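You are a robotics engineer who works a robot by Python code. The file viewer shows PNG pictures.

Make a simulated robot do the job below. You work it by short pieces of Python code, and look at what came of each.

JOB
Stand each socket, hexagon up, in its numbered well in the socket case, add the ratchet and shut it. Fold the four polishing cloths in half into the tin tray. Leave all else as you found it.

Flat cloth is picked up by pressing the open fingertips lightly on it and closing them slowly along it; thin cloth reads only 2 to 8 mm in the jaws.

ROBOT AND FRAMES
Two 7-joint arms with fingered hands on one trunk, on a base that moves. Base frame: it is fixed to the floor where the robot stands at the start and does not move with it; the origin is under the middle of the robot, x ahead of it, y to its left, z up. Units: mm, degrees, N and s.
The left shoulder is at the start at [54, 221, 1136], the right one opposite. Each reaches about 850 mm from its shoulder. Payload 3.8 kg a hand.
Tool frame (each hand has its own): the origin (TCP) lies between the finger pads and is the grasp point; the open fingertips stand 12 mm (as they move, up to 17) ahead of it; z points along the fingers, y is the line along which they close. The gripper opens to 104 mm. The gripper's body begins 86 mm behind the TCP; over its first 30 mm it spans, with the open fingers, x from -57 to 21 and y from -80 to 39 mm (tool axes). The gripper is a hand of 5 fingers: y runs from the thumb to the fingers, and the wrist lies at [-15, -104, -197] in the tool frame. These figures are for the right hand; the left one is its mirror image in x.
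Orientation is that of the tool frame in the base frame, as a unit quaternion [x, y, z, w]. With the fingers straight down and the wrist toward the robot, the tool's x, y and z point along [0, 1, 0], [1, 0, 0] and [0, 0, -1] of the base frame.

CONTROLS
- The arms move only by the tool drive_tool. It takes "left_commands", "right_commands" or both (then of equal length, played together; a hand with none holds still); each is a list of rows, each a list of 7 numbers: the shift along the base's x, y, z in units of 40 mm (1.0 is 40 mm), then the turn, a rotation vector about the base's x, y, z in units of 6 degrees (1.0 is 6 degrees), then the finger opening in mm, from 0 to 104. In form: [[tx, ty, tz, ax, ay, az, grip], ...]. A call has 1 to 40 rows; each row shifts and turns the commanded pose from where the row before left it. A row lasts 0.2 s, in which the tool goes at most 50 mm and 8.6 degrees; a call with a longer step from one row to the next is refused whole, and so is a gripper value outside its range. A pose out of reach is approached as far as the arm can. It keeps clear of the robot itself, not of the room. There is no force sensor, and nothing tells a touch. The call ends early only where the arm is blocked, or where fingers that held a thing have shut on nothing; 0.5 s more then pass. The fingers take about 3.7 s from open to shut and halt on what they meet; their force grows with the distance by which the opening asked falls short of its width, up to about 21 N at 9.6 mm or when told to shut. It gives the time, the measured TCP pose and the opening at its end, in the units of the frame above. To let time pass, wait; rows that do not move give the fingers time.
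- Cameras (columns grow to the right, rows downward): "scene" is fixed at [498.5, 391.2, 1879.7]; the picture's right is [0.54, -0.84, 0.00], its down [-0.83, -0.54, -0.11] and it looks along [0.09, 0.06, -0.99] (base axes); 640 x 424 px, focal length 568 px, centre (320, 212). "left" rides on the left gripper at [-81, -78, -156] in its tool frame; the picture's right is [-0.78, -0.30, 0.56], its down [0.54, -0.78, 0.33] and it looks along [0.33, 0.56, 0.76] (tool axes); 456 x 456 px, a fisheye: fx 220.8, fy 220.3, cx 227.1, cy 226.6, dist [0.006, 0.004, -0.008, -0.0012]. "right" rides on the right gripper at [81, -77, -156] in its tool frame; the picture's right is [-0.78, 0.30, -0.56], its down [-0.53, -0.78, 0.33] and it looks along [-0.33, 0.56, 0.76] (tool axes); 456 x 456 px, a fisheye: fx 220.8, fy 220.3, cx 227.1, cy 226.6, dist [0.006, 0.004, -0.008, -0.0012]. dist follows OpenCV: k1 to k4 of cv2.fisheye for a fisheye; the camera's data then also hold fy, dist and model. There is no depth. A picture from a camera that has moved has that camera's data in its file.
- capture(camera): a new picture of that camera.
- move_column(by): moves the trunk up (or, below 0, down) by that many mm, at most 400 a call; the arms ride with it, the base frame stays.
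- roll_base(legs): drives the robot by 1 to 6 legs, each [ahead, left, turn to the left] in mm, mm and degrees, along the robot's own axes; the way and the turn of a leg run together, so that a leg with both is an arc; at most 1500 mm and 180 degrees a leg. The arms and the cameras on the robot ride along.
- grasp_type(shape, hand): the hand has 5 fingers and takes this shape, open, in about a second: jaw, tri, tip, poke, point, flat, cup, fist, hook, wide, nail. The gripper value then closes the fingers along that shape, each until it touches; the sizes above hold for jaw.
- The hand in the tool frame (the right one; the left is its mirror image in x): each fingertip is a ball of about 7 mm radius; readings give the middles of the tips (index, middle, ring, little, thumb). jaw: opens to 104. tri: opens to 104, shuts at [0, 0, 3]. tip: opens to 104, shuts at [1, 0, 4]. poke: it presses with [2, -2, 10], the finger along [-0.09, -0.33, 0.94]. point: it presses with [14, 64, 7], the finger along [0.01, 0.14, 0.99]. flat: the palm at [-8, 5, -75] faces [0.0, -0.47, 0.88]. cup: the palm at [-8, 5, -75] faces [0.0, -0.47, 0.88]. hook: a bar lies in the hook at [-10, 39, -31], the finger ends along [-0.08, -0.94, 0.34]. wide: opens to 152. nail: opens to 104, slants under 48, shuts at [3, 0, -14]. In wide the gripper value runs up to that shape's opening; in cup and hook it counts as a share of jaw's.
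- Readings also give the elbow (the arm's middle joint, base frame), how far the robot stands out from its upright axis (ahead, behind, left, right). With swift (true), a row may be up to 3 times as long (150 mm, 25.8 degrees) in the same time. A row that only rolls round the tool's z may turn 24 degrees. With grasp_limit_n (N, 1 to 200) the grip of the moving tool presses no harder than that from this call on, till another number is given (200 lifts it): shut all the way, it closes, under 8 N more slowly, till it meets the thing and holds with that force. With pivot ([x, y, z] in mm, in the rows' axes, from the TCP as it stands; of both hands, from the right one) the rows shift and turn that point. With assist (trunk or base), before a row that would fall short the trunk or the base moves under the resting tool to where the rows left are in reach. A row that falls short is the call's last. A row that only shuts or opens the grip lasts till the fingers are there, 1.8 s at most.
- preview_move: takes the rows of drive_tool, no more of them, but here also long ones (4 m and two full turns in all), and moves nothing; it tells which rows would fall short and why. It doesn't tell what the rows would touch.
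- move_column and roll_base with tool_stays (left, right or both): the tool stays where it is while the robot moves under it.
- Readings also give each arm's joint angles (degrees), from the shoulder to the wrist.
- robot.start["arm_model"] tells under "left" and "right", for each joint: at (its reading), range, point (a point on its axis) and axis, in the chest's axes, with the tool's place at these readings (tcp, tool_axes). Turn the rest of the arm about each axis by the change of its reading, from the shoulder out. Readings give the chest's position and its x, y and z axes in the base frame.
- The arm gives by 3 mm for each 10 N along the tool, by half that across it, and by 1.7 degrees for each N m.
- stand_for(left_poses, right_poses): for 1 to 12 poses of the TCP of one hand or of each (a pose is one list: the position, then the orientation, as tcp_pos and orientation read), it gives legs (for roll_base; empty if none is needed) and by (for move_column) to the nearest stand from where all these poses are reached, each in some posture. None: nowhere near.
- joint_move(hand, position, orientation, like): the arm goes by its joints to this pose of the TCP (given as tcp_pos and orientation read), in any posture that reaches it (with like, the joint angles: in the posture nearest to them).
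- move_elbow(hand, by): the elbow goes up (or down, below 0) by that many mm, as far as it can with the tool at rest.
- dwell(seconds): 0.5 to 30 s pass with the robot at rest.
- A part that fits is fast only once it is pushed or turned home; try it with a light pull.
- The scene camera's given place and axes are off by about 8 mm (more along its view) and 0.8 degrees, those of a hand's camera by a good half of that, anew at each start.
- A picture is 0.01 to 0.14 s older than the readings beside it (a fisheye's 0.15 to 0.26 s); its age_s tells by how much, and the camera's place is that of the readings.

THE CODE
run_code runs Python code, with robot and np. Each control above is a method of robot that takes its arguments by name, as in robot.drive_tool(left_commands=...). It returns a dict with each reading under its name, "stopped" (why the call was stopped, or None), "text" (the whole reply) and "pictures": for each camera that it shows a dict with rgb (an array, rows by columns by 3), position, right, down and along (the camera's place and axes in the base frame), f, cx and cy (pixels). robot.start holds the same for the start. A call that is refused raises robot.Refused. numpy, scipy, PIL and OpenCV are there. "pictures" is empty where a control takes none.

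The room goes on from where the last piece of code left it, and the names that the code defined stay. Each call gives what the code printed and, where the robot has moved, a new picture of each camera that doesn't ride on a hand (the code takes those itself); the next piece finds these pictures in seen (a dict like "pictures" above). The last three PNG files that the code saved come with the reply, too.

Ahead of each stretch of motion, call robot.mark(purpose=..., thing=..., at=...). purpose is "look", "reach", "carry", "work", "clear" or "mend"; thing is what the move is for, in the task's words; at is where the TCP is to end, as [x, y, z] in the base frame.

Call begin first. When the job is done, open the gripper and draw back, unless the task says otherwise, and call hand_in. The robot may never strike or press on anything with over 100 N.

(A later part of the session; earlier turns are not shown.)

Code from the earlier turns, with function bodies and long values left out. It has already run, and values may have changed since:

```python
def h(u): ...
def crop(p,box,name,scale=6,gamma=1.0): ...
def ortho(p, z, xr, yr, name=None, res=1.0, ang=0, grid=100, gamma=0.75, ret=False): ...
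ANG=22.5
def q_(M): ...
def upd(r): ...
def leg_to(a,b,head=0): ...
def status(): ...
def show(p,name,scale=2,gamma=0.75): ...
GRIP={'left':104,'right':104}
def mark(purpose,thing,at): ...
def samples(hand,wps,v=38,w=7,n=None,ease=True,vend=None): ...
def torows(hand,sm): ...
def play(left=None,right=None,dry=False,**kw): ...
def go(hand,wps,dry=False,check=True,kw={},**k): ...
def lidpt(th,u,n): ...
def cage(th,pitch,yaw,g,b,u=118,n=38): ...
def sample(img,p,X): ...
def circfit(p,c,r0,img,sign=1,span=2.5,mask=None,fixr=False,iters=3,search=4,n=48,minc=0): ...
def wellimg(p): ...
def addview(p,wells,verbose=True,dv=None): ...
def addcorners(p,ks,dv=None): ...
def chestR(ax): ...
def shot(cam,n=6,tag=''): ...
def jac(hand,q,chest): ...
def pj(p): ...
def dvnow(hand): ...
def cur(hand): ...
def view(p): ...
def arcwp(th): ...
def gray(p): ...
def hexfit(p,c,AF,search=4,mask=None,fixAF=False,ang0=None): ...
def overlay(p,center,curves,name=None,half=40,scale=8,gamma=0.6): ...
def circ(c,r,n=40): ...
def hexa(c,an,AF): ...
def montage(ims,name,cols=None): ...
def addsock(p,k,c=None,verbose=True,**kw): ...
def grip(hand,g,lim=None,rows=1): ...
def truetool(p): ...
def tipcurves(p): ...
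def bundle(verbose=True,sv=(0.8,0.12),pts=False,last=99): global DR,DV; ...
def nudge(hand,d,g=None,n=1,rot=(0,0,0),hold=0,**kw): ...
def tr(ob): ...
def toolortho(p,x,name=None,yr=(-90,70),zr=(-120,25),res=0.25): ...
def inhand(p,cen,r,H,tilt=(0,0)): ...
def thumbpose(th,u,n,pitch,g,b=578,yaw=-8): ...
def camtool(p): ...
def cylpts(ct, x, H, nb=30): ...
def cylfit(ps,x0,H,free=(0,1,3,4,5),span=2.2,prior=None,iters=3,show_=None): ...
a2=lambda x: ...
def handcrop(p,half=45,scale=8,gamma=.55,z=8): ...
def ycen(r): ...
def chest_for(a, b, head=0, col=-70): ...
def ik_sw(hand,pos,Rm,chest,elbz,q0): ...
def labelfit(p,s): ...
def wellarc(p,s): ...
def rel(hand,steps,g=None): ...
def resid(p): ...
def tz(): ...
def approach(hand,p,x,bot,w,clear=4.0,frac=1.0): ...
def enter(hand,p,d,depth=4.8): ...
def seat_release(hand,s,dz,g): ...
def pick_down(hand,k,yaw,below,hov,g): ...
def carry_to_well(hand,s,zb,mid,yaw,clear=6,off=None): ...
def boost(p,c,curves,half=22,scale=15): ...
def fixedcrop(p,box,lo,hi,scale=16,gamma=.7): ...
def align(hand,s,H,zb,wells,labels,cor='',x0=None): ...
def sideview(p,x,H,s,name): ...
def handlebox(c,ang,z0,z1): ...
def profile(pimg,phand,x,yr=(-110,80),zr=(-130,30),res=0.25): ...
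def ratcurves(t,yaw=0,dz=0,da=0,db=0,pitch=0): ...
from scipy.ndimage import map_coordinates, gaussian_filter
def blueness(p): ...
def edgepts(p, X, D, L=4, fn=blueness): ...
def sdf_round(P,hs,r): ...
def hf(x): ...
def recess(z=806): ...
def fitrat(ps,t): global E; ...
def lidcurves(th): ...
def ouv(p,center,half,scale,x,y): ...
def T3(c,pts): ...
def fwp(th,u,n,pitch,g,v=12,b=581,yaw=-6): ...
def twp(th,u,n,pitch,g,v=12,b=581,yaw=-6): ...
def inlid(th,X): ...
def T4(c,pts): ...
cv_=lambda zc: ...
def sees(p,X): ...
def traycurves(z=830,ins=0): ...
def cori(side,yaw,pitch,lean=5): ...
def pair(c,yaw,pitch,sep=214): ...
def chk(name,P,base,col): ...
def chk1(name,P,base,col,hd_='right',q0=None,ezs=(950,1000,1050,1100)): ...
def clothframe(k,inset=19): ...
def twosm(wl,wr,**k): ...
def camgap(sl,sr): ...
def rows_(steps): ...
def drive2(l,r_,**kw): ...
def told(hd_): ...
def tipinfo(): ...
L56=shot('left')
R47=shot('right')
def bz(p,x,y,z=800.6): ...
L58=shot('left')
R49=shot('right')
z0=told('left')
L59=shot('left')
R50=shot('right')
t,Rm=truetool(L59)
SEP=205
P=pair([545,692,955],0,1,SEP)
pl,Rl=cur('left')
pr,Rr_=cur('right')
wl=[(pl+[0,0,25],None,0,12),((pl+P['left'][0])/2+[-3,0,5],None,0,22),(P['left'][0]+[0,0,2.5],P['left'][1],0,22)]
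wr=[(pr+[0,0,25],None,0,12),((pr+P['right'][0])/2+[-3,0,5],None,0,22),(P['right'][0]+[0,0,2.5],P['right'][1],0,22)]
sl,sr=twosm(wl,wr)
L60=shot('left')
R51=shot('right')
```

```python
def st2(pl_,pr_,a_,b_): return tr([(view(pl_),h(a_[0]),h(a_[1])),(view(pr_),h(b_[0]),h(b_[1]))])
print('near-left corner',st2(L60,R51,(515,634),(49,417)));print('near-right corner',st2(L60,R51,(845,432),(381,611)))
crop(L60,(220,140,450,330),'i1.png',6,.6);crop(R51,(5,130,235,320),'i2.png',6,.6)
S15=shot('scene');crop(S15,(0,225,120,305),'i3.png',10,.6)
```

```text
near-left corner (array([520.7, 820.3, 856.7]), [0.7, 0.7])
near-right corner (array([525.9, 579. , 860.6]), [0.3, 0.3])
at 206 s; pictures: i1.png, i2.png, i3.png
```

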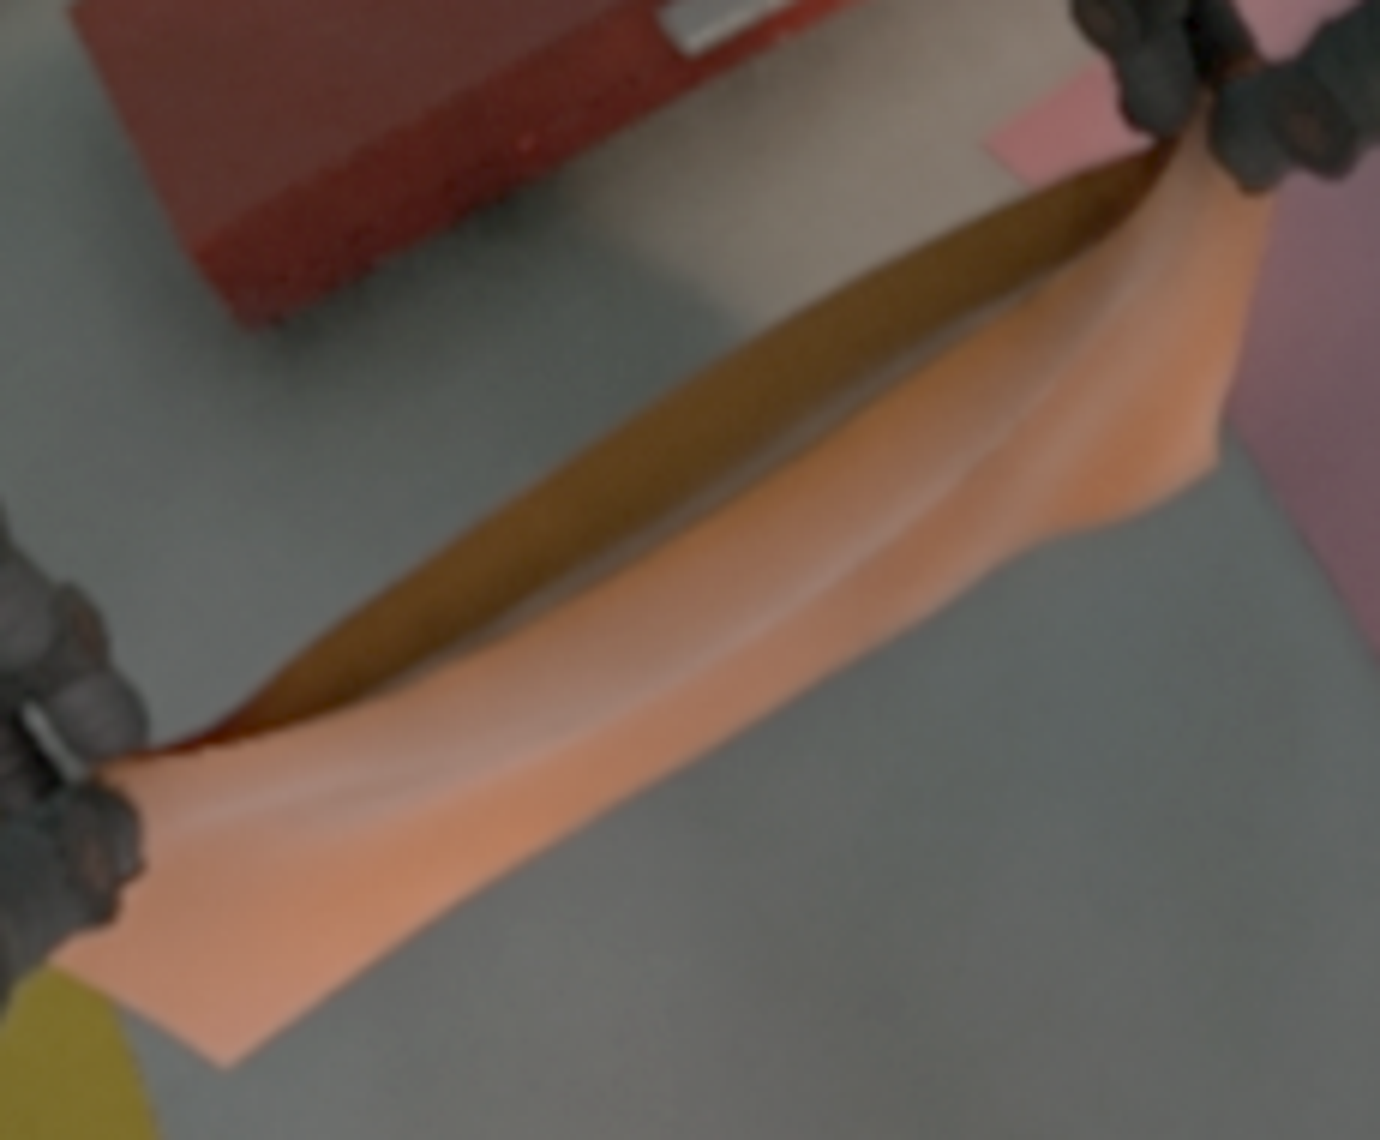

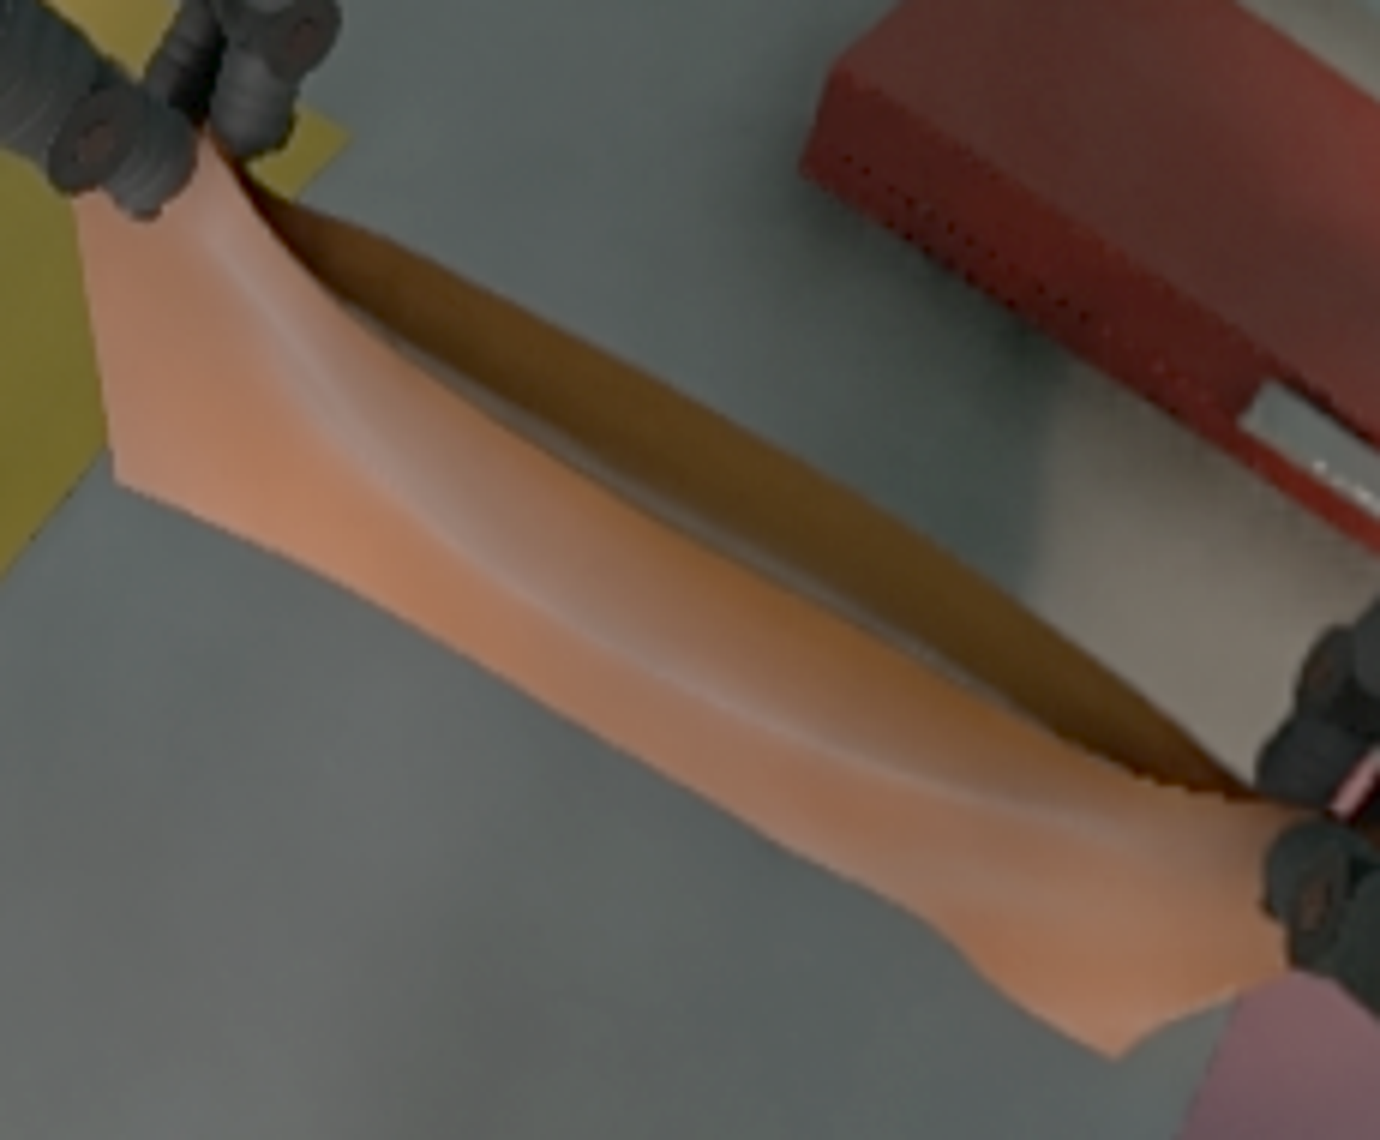

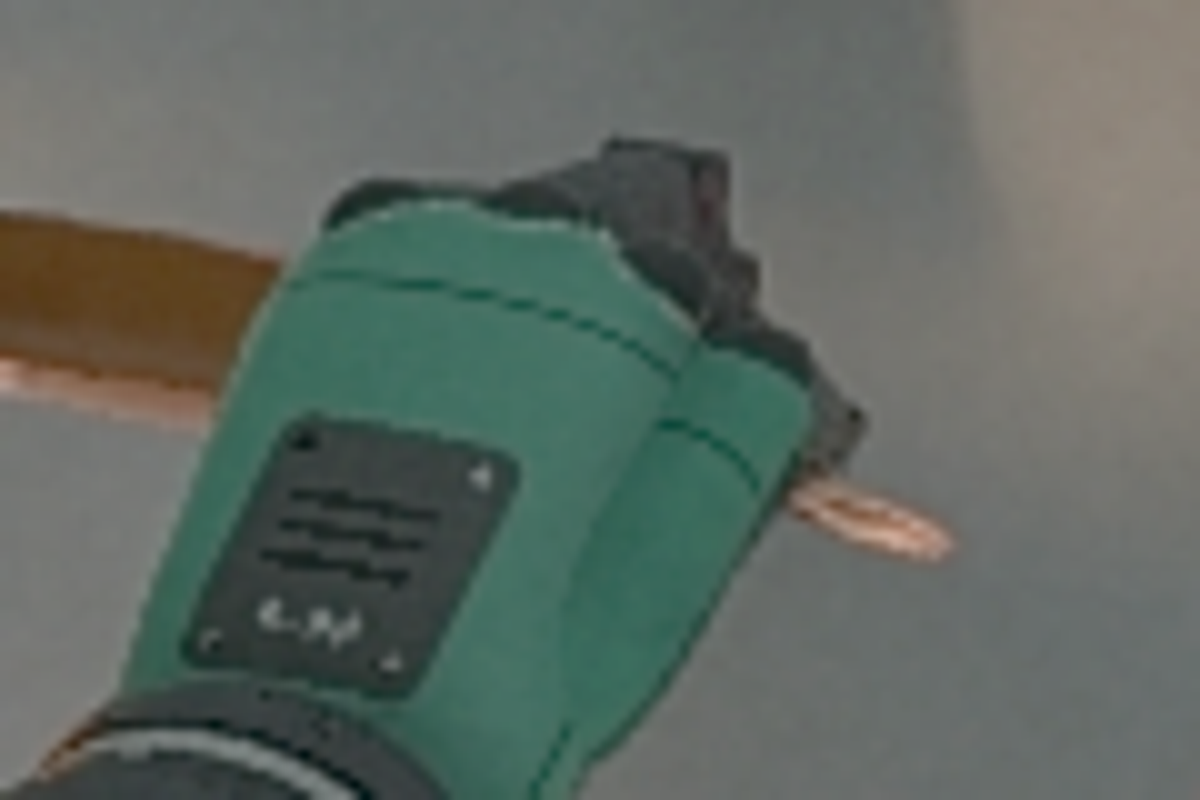

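```python
mark('carry','orange polishing cloth',[534,525,955])
r=upd(robot.roll_base(legs=[leg_to(100,220)]));print(r.get('stopped'));status();tipinfo()
L61=shot('left');R52=shot('right');S16=shot('scene')
show(S16,'j0.png');show(L61,'j1.png')
```

```text
None
t 207.9 base [102.1 216.6] 0.1 chest [ 117.2  216.8 1141.8] bow 8.8
left [531.  521.1 956.9] yaw/pitch/roll [ 0.1  0.4 -5.5] grip 4.0 tri q [ 18.  124.1 -18.3 135.1  81.  -30.5  55.3] elb [ 158.3  685.5 1294.8]
right [534.4 319.5 953.9] yaw/pitch/roll [-0.1  0.6  4.9] grip 8.2 tri q [  91.5   12.3  -82.2  111.6 -132.7   98.   -85.5] elb [ 445.8  -36.7 1102.9]
left told [531.  521.1 956.9] grip 4.0 [[-9.1, 9.7, 4.1], [8.0, 8.5, 3.9], [-2.1, -5.2, 1.2]]
right told [534.4 319.5 953.9] grip 8.2 [[8.4, 9.7, 3.0], [-9.2, 9.6, 2.7], [0.6, -5.0, 1.1]]
at 208 s; pictures: scene, j0.png, j1.png
```

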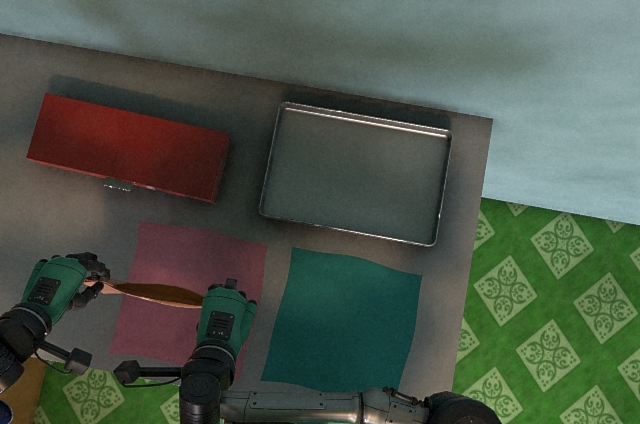

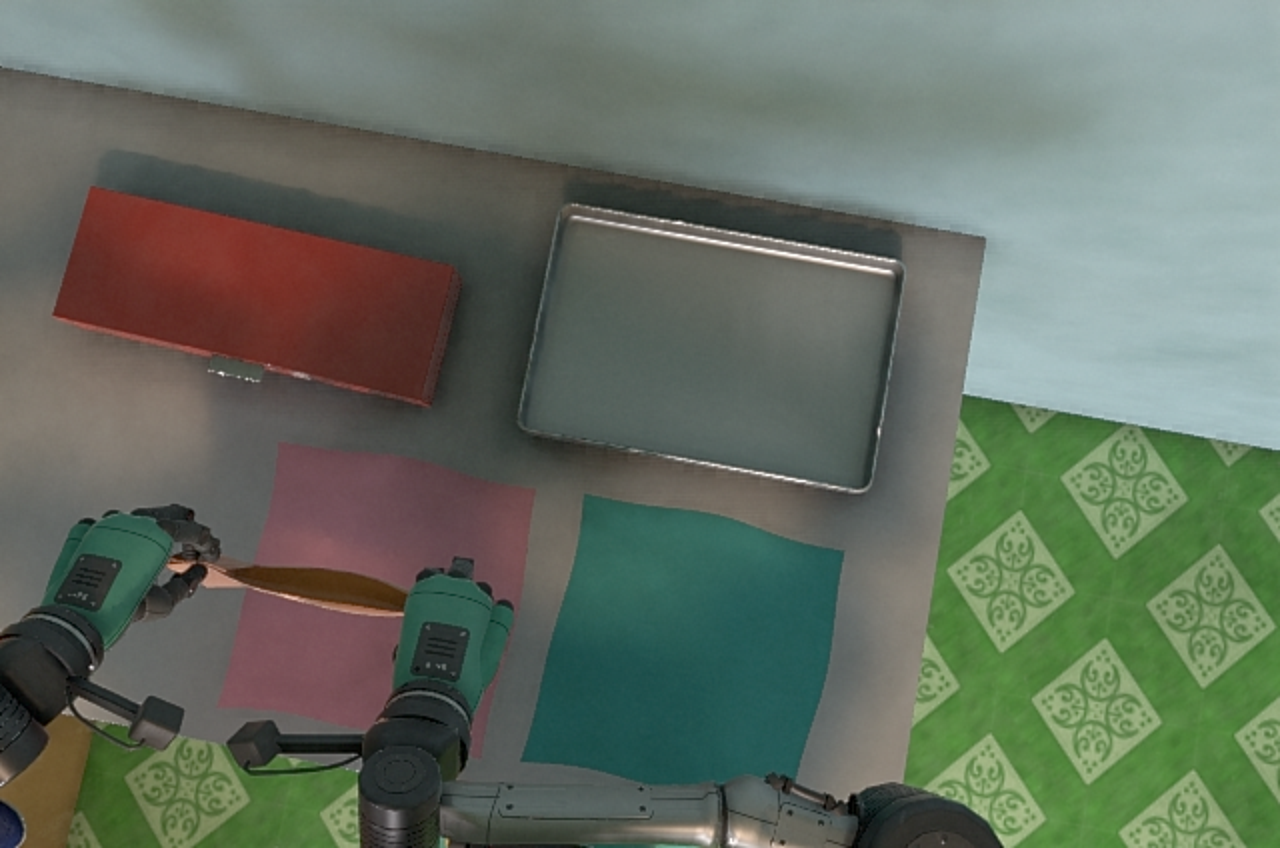

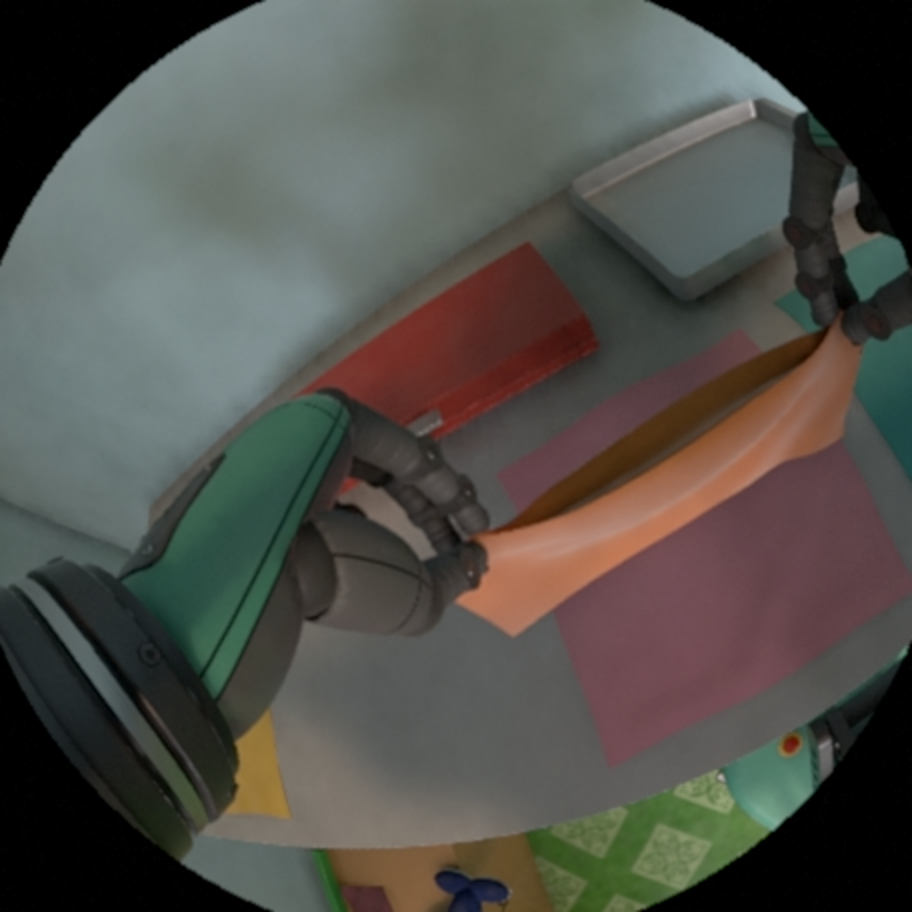

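```python
def duo(W,sep=None,**k):
    sep=sep or SEP;wl=[];wr=[]
    for c,yaw,pt,g,v in W:
        P=pair(c,yaw,pt,sep);wl.append((*P['left'],g,v));wr.append((*P['right'],g,v))
    return twosm(wl,wr,**k)
def laypath(zs,af=778,bc=150.5,pt=18):
    # zs: height of what the cloth comes to lie on
    return [([af+92,bc,zs+150],0,pt,0,30),([af+104,bc,zs+112],0,pt,0,18),([af+86,bc,zs+88],0,pt,0,14),([af+45,bc,zs+52],0,pt,0,14),([af+14,bc,zs+26],0,pt,0,12),([af,bc,zs+17],0,pt,0,8)]
W=[([630,262,965],0,7,0,30),([760,168,965],0,14,0,30)]+laypath(801)
sl,sr=duo(W);print(camgap(sl,sr),[round(float(np.linalg.norm(a_[0]-b_[0]))) for a_,b_ in zip(sl,sr)])
print(np.round([(a_[0]+b_[0])/2 for a_,b_ in zip(sl,sr)]).astype(int).tolist())
play(sl,sr,dry=True)
```

```text
[68. 68. 68. 68. 68. 68. 68. 68. 68. 68. 68. 68. 68. 68. 68. 68. 68. 68. 68. 68. 68. 68. 68. 68. 68. 68. 68. 68. 68. 68. 68.] [204, 204, 204, 205, 205, 205, 205, 205, 205, 205, 205, 205, 205, 205, 205, 205, 205, 205, 205, 205, 205, 205, 205, 205, 205, 205, 205, 205, 205, 205, 205]
[[538, 409, 957], [549, 385, 959], [562, 357, 961], [577, 331, 963], [594, 307, 964], [611, 284, 965], [630, 262, 965], [650, 241, 965], [672, 220, 965], [697, 201, 965], [722, 184, 965], [749, 172, 965], [777, 164, 965], [812, 158, 962], [845, 153, 958], [868, 151, 952], [876, 150, 941], [881, 150, 921], [880, 150, 906], [871, 150, 895], [861, 150, 885], [850, 150, 876], [839, 150, 867], [829, 150, 858], [819, 150, 849], [809, 150, 841], [800, 150, 833], [792, 150, 827], [785, 150, 822], [780, 150, 819], [778, 150, 818]]
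31 rows: ['every row is in reach']
at 208 s; pictures: scene
```

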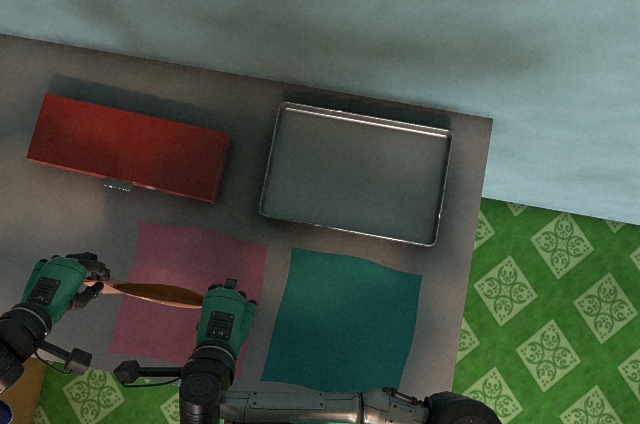

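```python
mark('carry','orange polishing cloth',[778,253,818])
sl,sr=duo(W[:4]);play(sl,sr);status();tipinfo()
L62=shot('left');R53=shot('right');S17=shot('scene')
crop(S17,(220,70,480,290),'k0.png',4,.7);show(L62,'k1.png');show(R53,'k2.png')
```

```text
["left joints allow a turn about the tool's z of: [40.0, -40.0]", "right joints allow a turn about the tool's z of: [60.0, -10.0]"]
t 214.0 base [102.1 216.9] 0.1 chest [ 117.4  218.2 1141.9] bow 8.8
left [879.9 250.4 912.4] yaw/pitch/roll [-1.8 17.6 -4.8] grip 4.0 tri q [ 76.9   5.5 -54.8  48.4  21.7 -50.3  43.3] elb [ 434.9  443.4 1042.1]
right [883.3  48.  911. ] yaw/pitch/roll [ 1.6 18.2  4.6] grip 8.2 tri q [  86.8   28.6  -80.7   58.1 -133.1   39.2 -134. ] elb [ 422.4 -116.6 1085.1]
left told [879.9 250.4 912.4] grip 4.0 [[-9.1, 9.7, 4.1], [7.8, 7.8, 3.6], [-2.1, -5.2, 1.2]]
right told [883.3  48.  911. ] grip 8.2 [[8.4, 9.7, 3.0], [-9.2, 9.6, 2.7], [1.2, -3.7, 0.3]]
at 214 s; pictures: scene, k0.png, k1.png, k2.png
```

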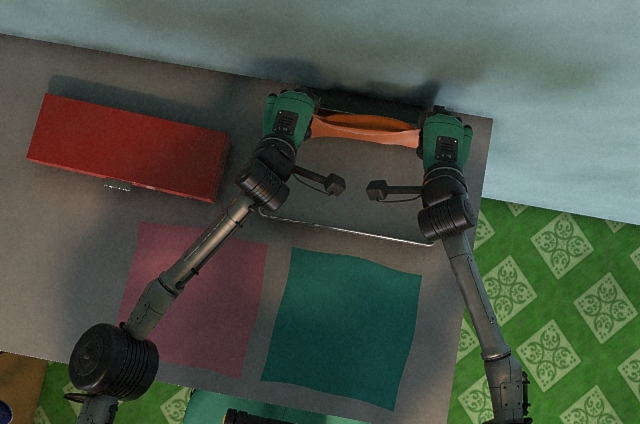

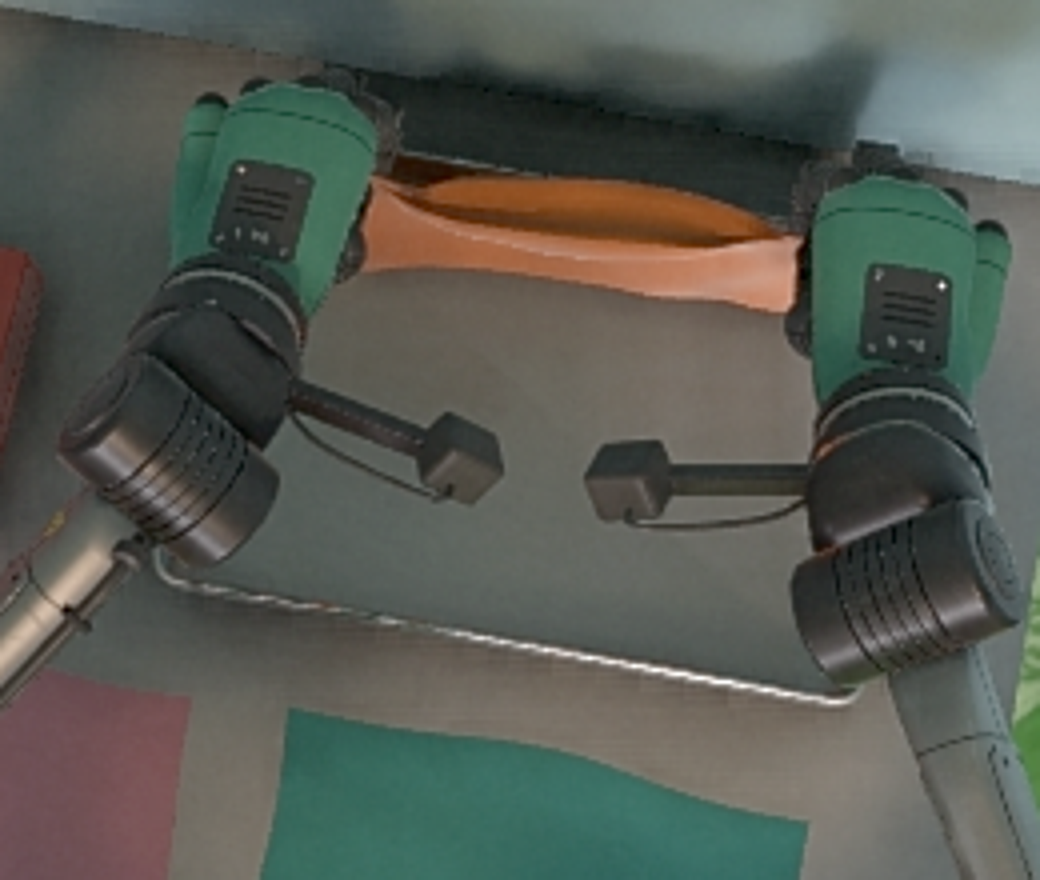

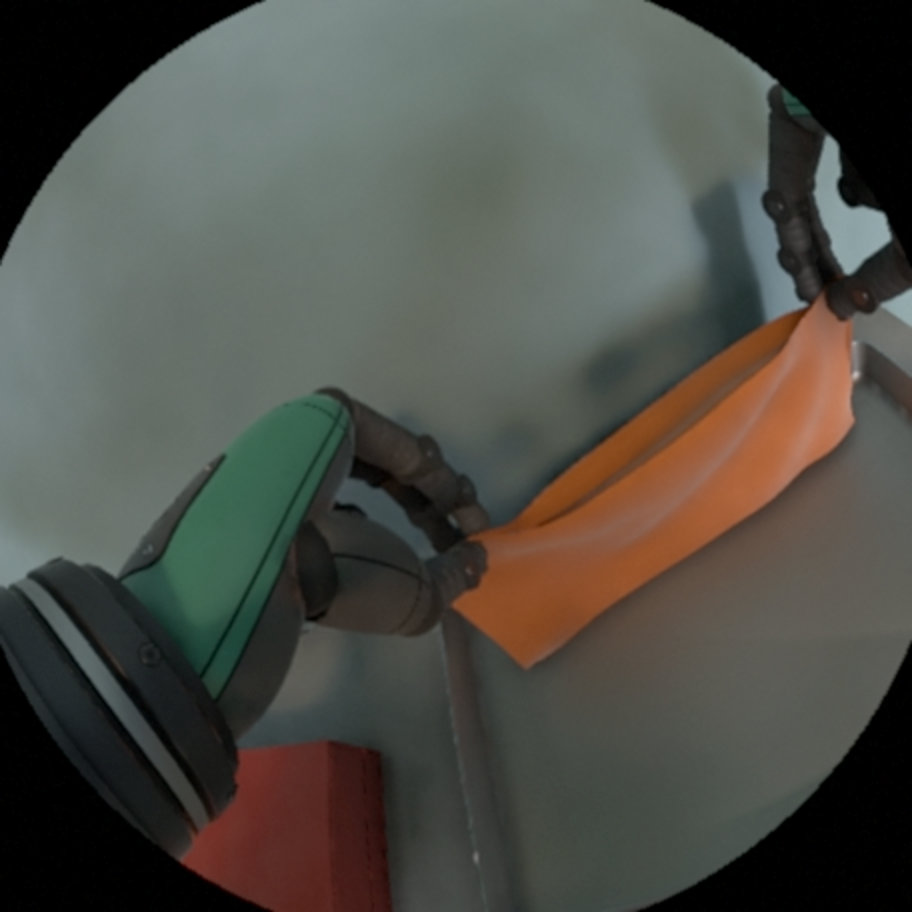

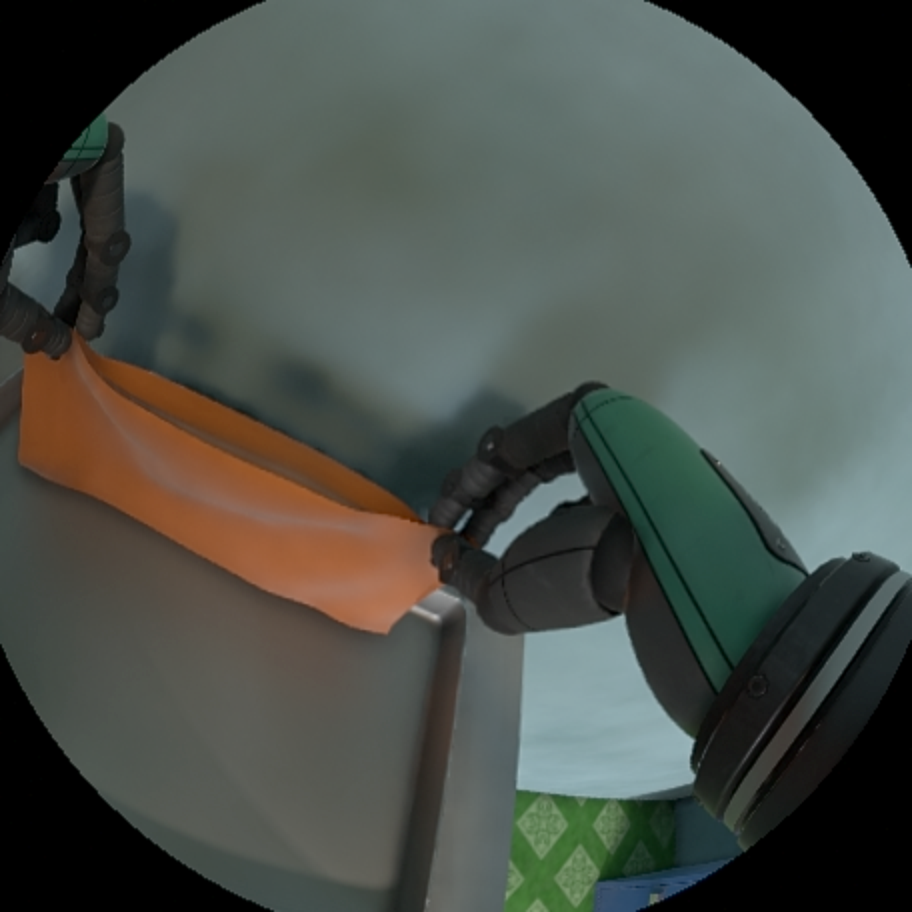

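```python
print('near-left corner',st2(L62,R53,(528,668),(20,461)));print('near-right corner',st2(L62,R53,(853,424),(388,633)))
sl,sr=duo(W[4:]);assert play(sl,sr,dry=True);play(sl,sr);status();tipinfo()
L63=shot('left');R54=shot('right');S18=shot('scene')
crop(S18,(220,70,480,290),'l0.png',4,.7);show(L63,'l1.png');show(R54,'l2.png')
```

```text
near-left corner (array([855.7, 272.1, 817.2]), [0.1, 0.1])
near-right corner (array([891.5,  26.3, 805. ]), [0.0, 0.0])
14 rows: ['every row is in reach']
["left joints allow a turn about the tool's z of: [50.0, -90.0]", "right joints allow a turn about the tool's z of: [120.0, -30.0]"]
t 217.5 base [102.1 216.9] 0.1 chest [ 117.2  218.2 1141.7] bow 8.8
left [777.8 252.4 822. ] yaw/pitch/roll [-1.7 18.2 -5.1] grip 4.0 tri q [ 57.5  19.4 -58.1  80.4   7.9 -56.9  59.2] elb [380.  512.6 960. ]
right [776.4  46.7 813.3] yaw/pitch/roll [ 1.4 17.6  3.9] grip 7.4 tri q [  73.    43.9  -81.8   87.1 -157.1   43.2 -109.8] elb [ 366.3 -184.2 1039. ]
left told [777.8 252.4 822. ] grip 4.0 [[-7.1, 11.3, 3.5], [7.8, 7.7, 3.7], [-2.1, -5.2, 1.2]]
right told [776.4  46.7 813.3] grip 7.4 [[8.4, 9.7, 3.0], [-9.2, 9.6, 2.7], [1.1, -3.6, 1.6]]
at 218 s; pictures: scene, l0.png, l1.png, l2.png
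```

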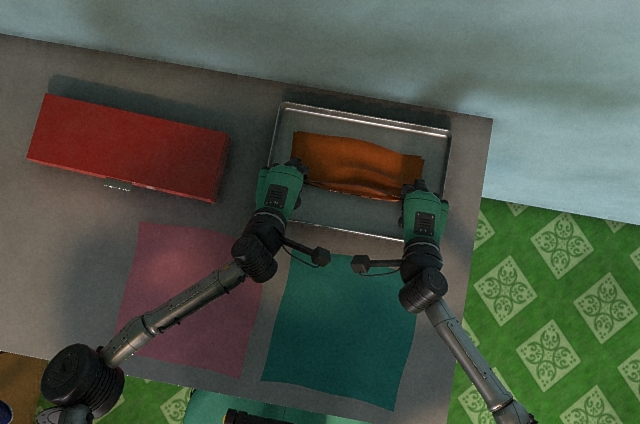

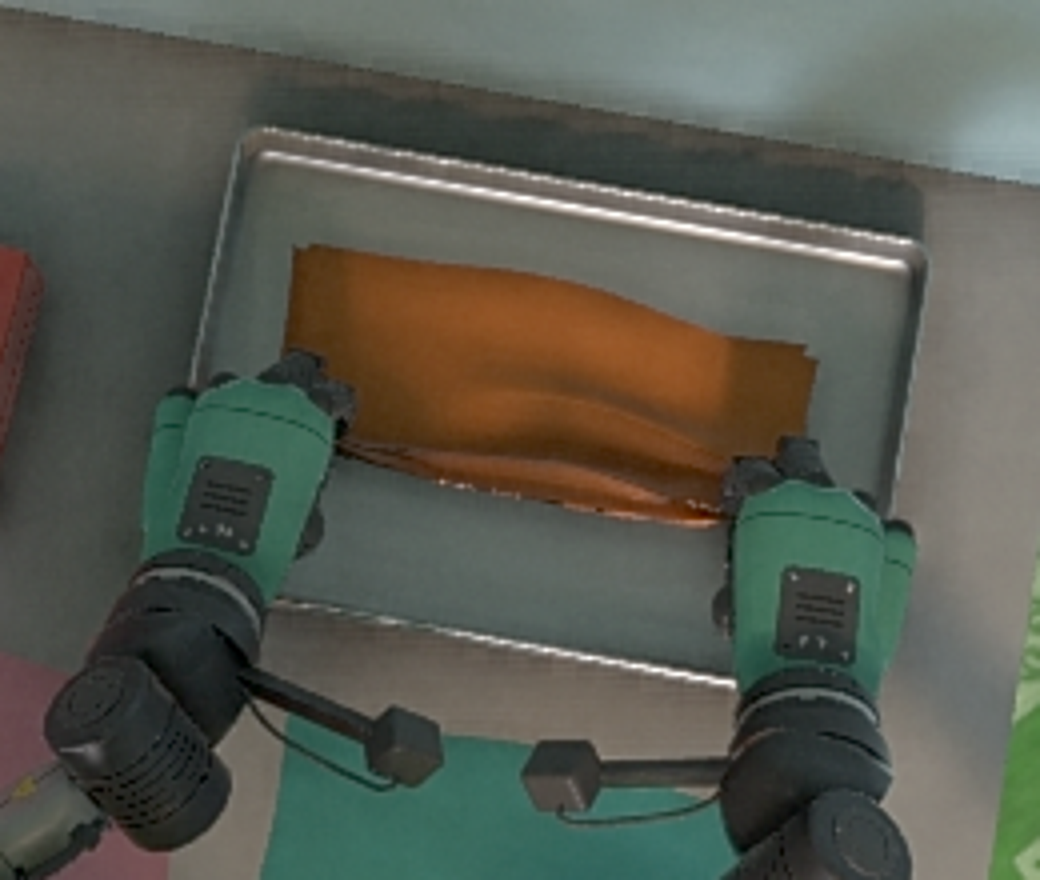

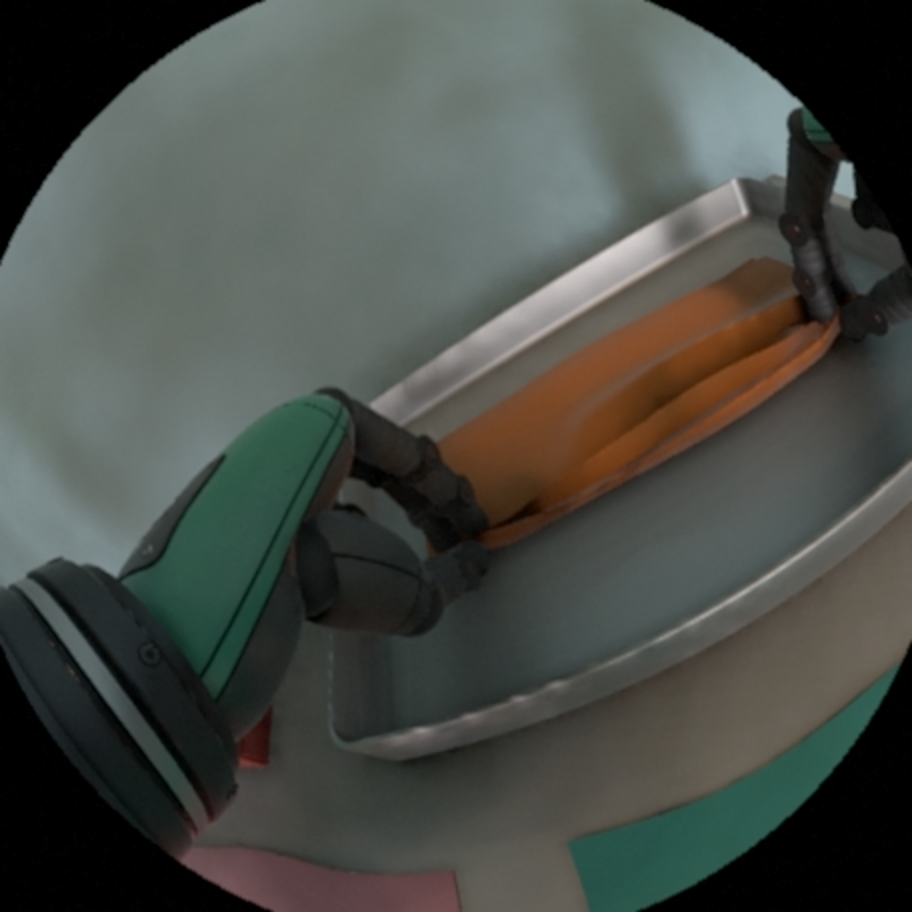

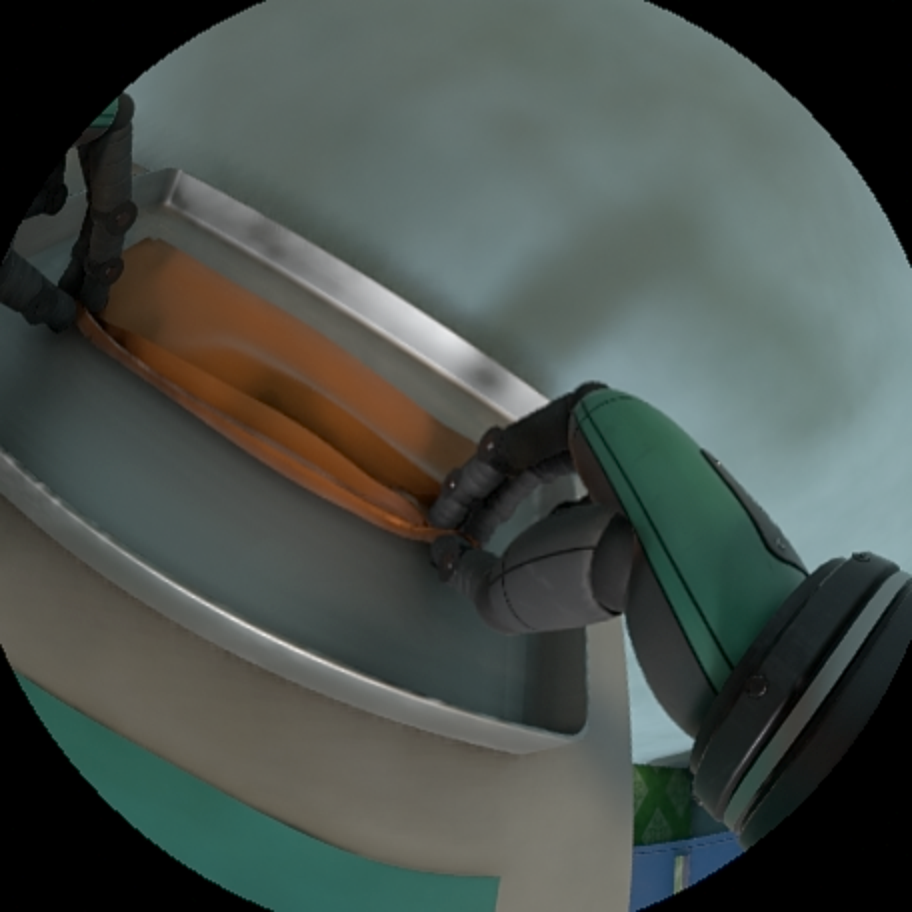

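```python
mark('clear','orange polishing cloth',[755,253,850])
st=[((-2,0,1),40),((-4,0,2),40),((-4,0,2),40),((-3,0,2),40),((-3,0,2),40),((-3,0,5),40),((-3,0,10),40),((-2,0,10),40)]
drive2(st,st);status()
L64=shot('left');R55=shot('right');S19=shot('scene')
ortho(view(S19),804,(690,930),(-30,330),'m0.png',res=.3,ang=ANG,grid=20,gamma=.6);show(L64,'m1.png');show(R55,'m2.png')
```

```text
t 219.6 base [102. 217.] 0.1 chest [ 117.3  218.2 1141.7] bow 8.8
left [753.4 252.5 855.6] yaw/pitch/roll [-1.8 18.2 -5.1] grip 40.3 tri q [ 57.7  22.9 -57.6  90.2   9.6 -63.8  59.6] elb [376.5 530.2 964.1]
right [752.3  46.  846.4] yaw/pitch/roll [ 1.4 17.6  4. ] grip 40.9 tri q [  74.5   49.   -80.8   96.6 -155.1   48.4 -109.9] elb [ 354.1 -203.9 1052.1]
at 220 s; pictures: scene, m0.png, m1.png, m2.png
```

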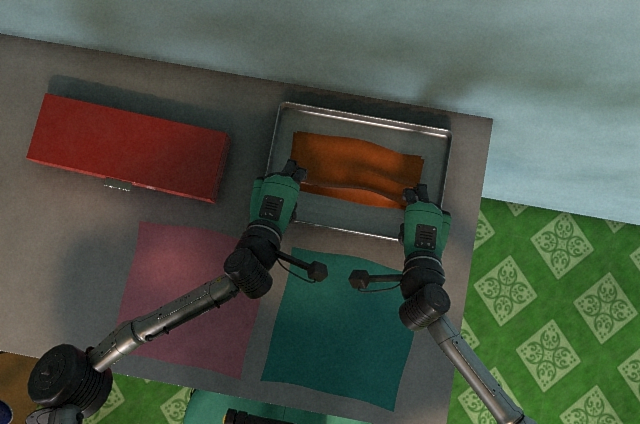

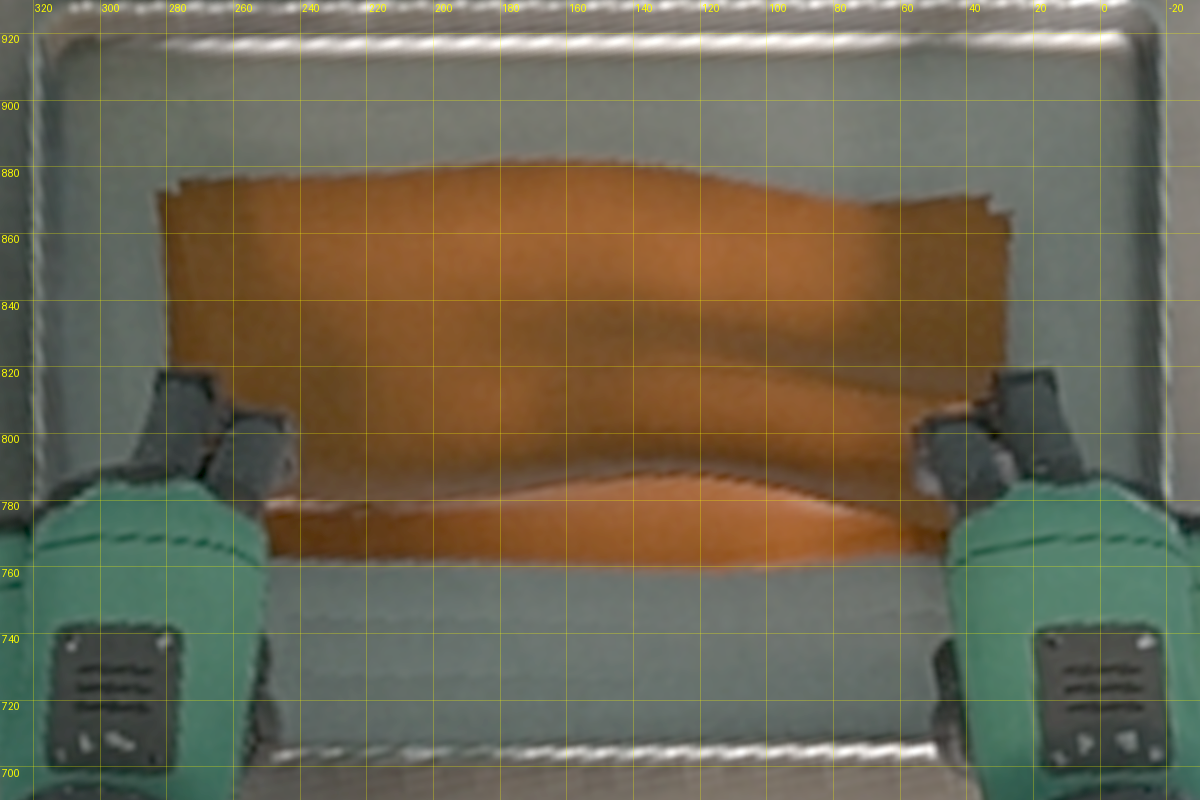

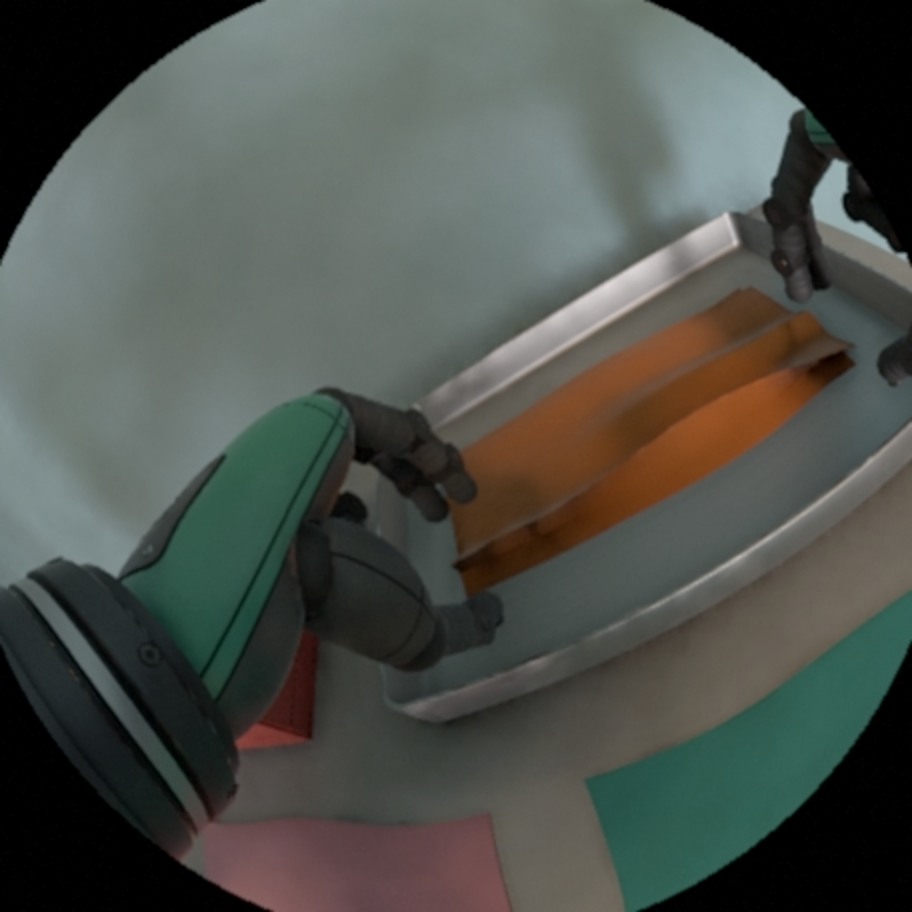

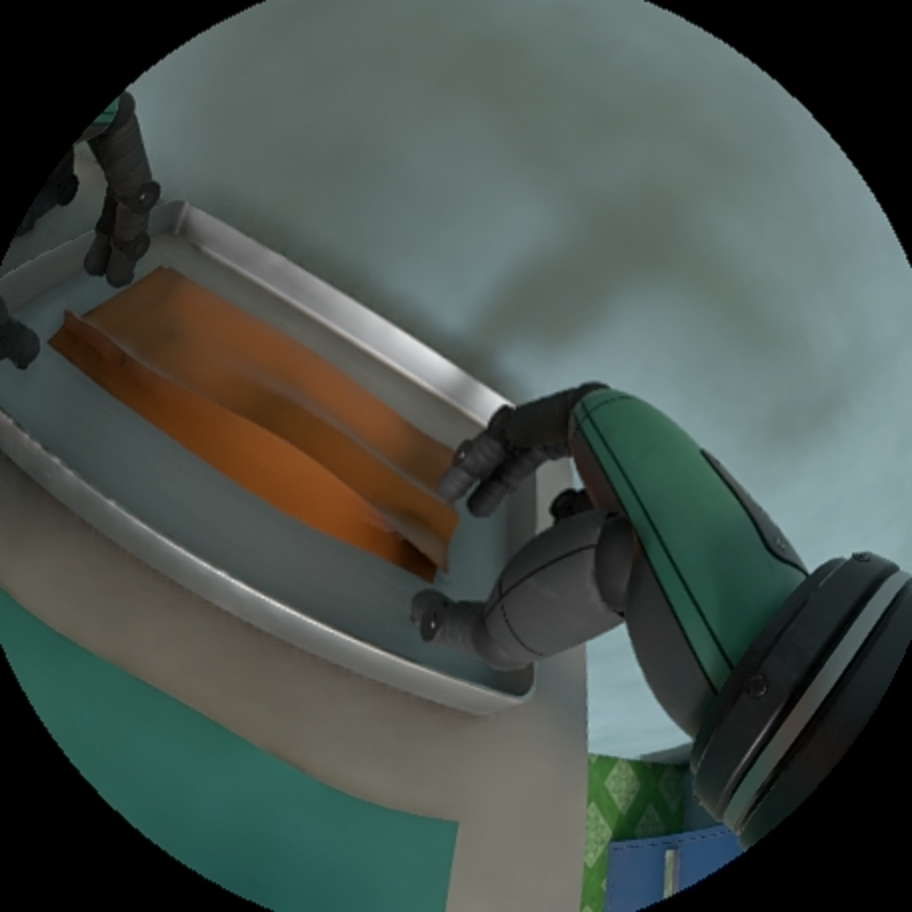

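```python
for n_,a_,b_ in(('ridge L',(455,564),(66,312)),('fold L',(466,596),(49,342)),('ridge R',(855,346),(446,573)),('fold R',(853,364),(433,583)),('far R',(747,288),None)):
    if b_: print(n_,st2(L64,R55,a_,b_))
def stereo(pl_,pr_,ar,br,zs=np.arange(798,836,1.),res=1.,win=7):
    best=None;Z=None
    f=lambda im:(lambda g:g-gaussian_filter(g,8))(np.log(im.astype(float).sum(-1)+10))
    for z in zs:
        A=f(ortho(view(pl_),z,ar,br,None,res=res,ang=ANG,ret=True));Bm=f(ortho(view(pr_),z,ar,br,None,res=res,ang=ANG,ret=True))
        c=gaussian_filter((A-Bm)**2,win/2)
        if best is None: best=c;Z=np.full(c.shape,z)
        else: m=c<best;best[m]=c[m];Z[m]=z
    return Z
crop(L64,(215,130,440,310),'n1.png',6,.6);crop(R55,(15,120,240,300),'n2.png',6,.6)
```

```text
ridge L (array([775. , 275.5, 820.1]), [0.7, 0.7])
fold L (array([768.5, 283.6, 798.5]), [0.6, 0.6])
ridge R (array([767.2,  28.7, 813.2]), [0.7, 0.7])
fold R (array([769.8,  26.9, 797.1]), [1.0, 1.0])
at 220 s; pictures: n1.png, n2.png
```

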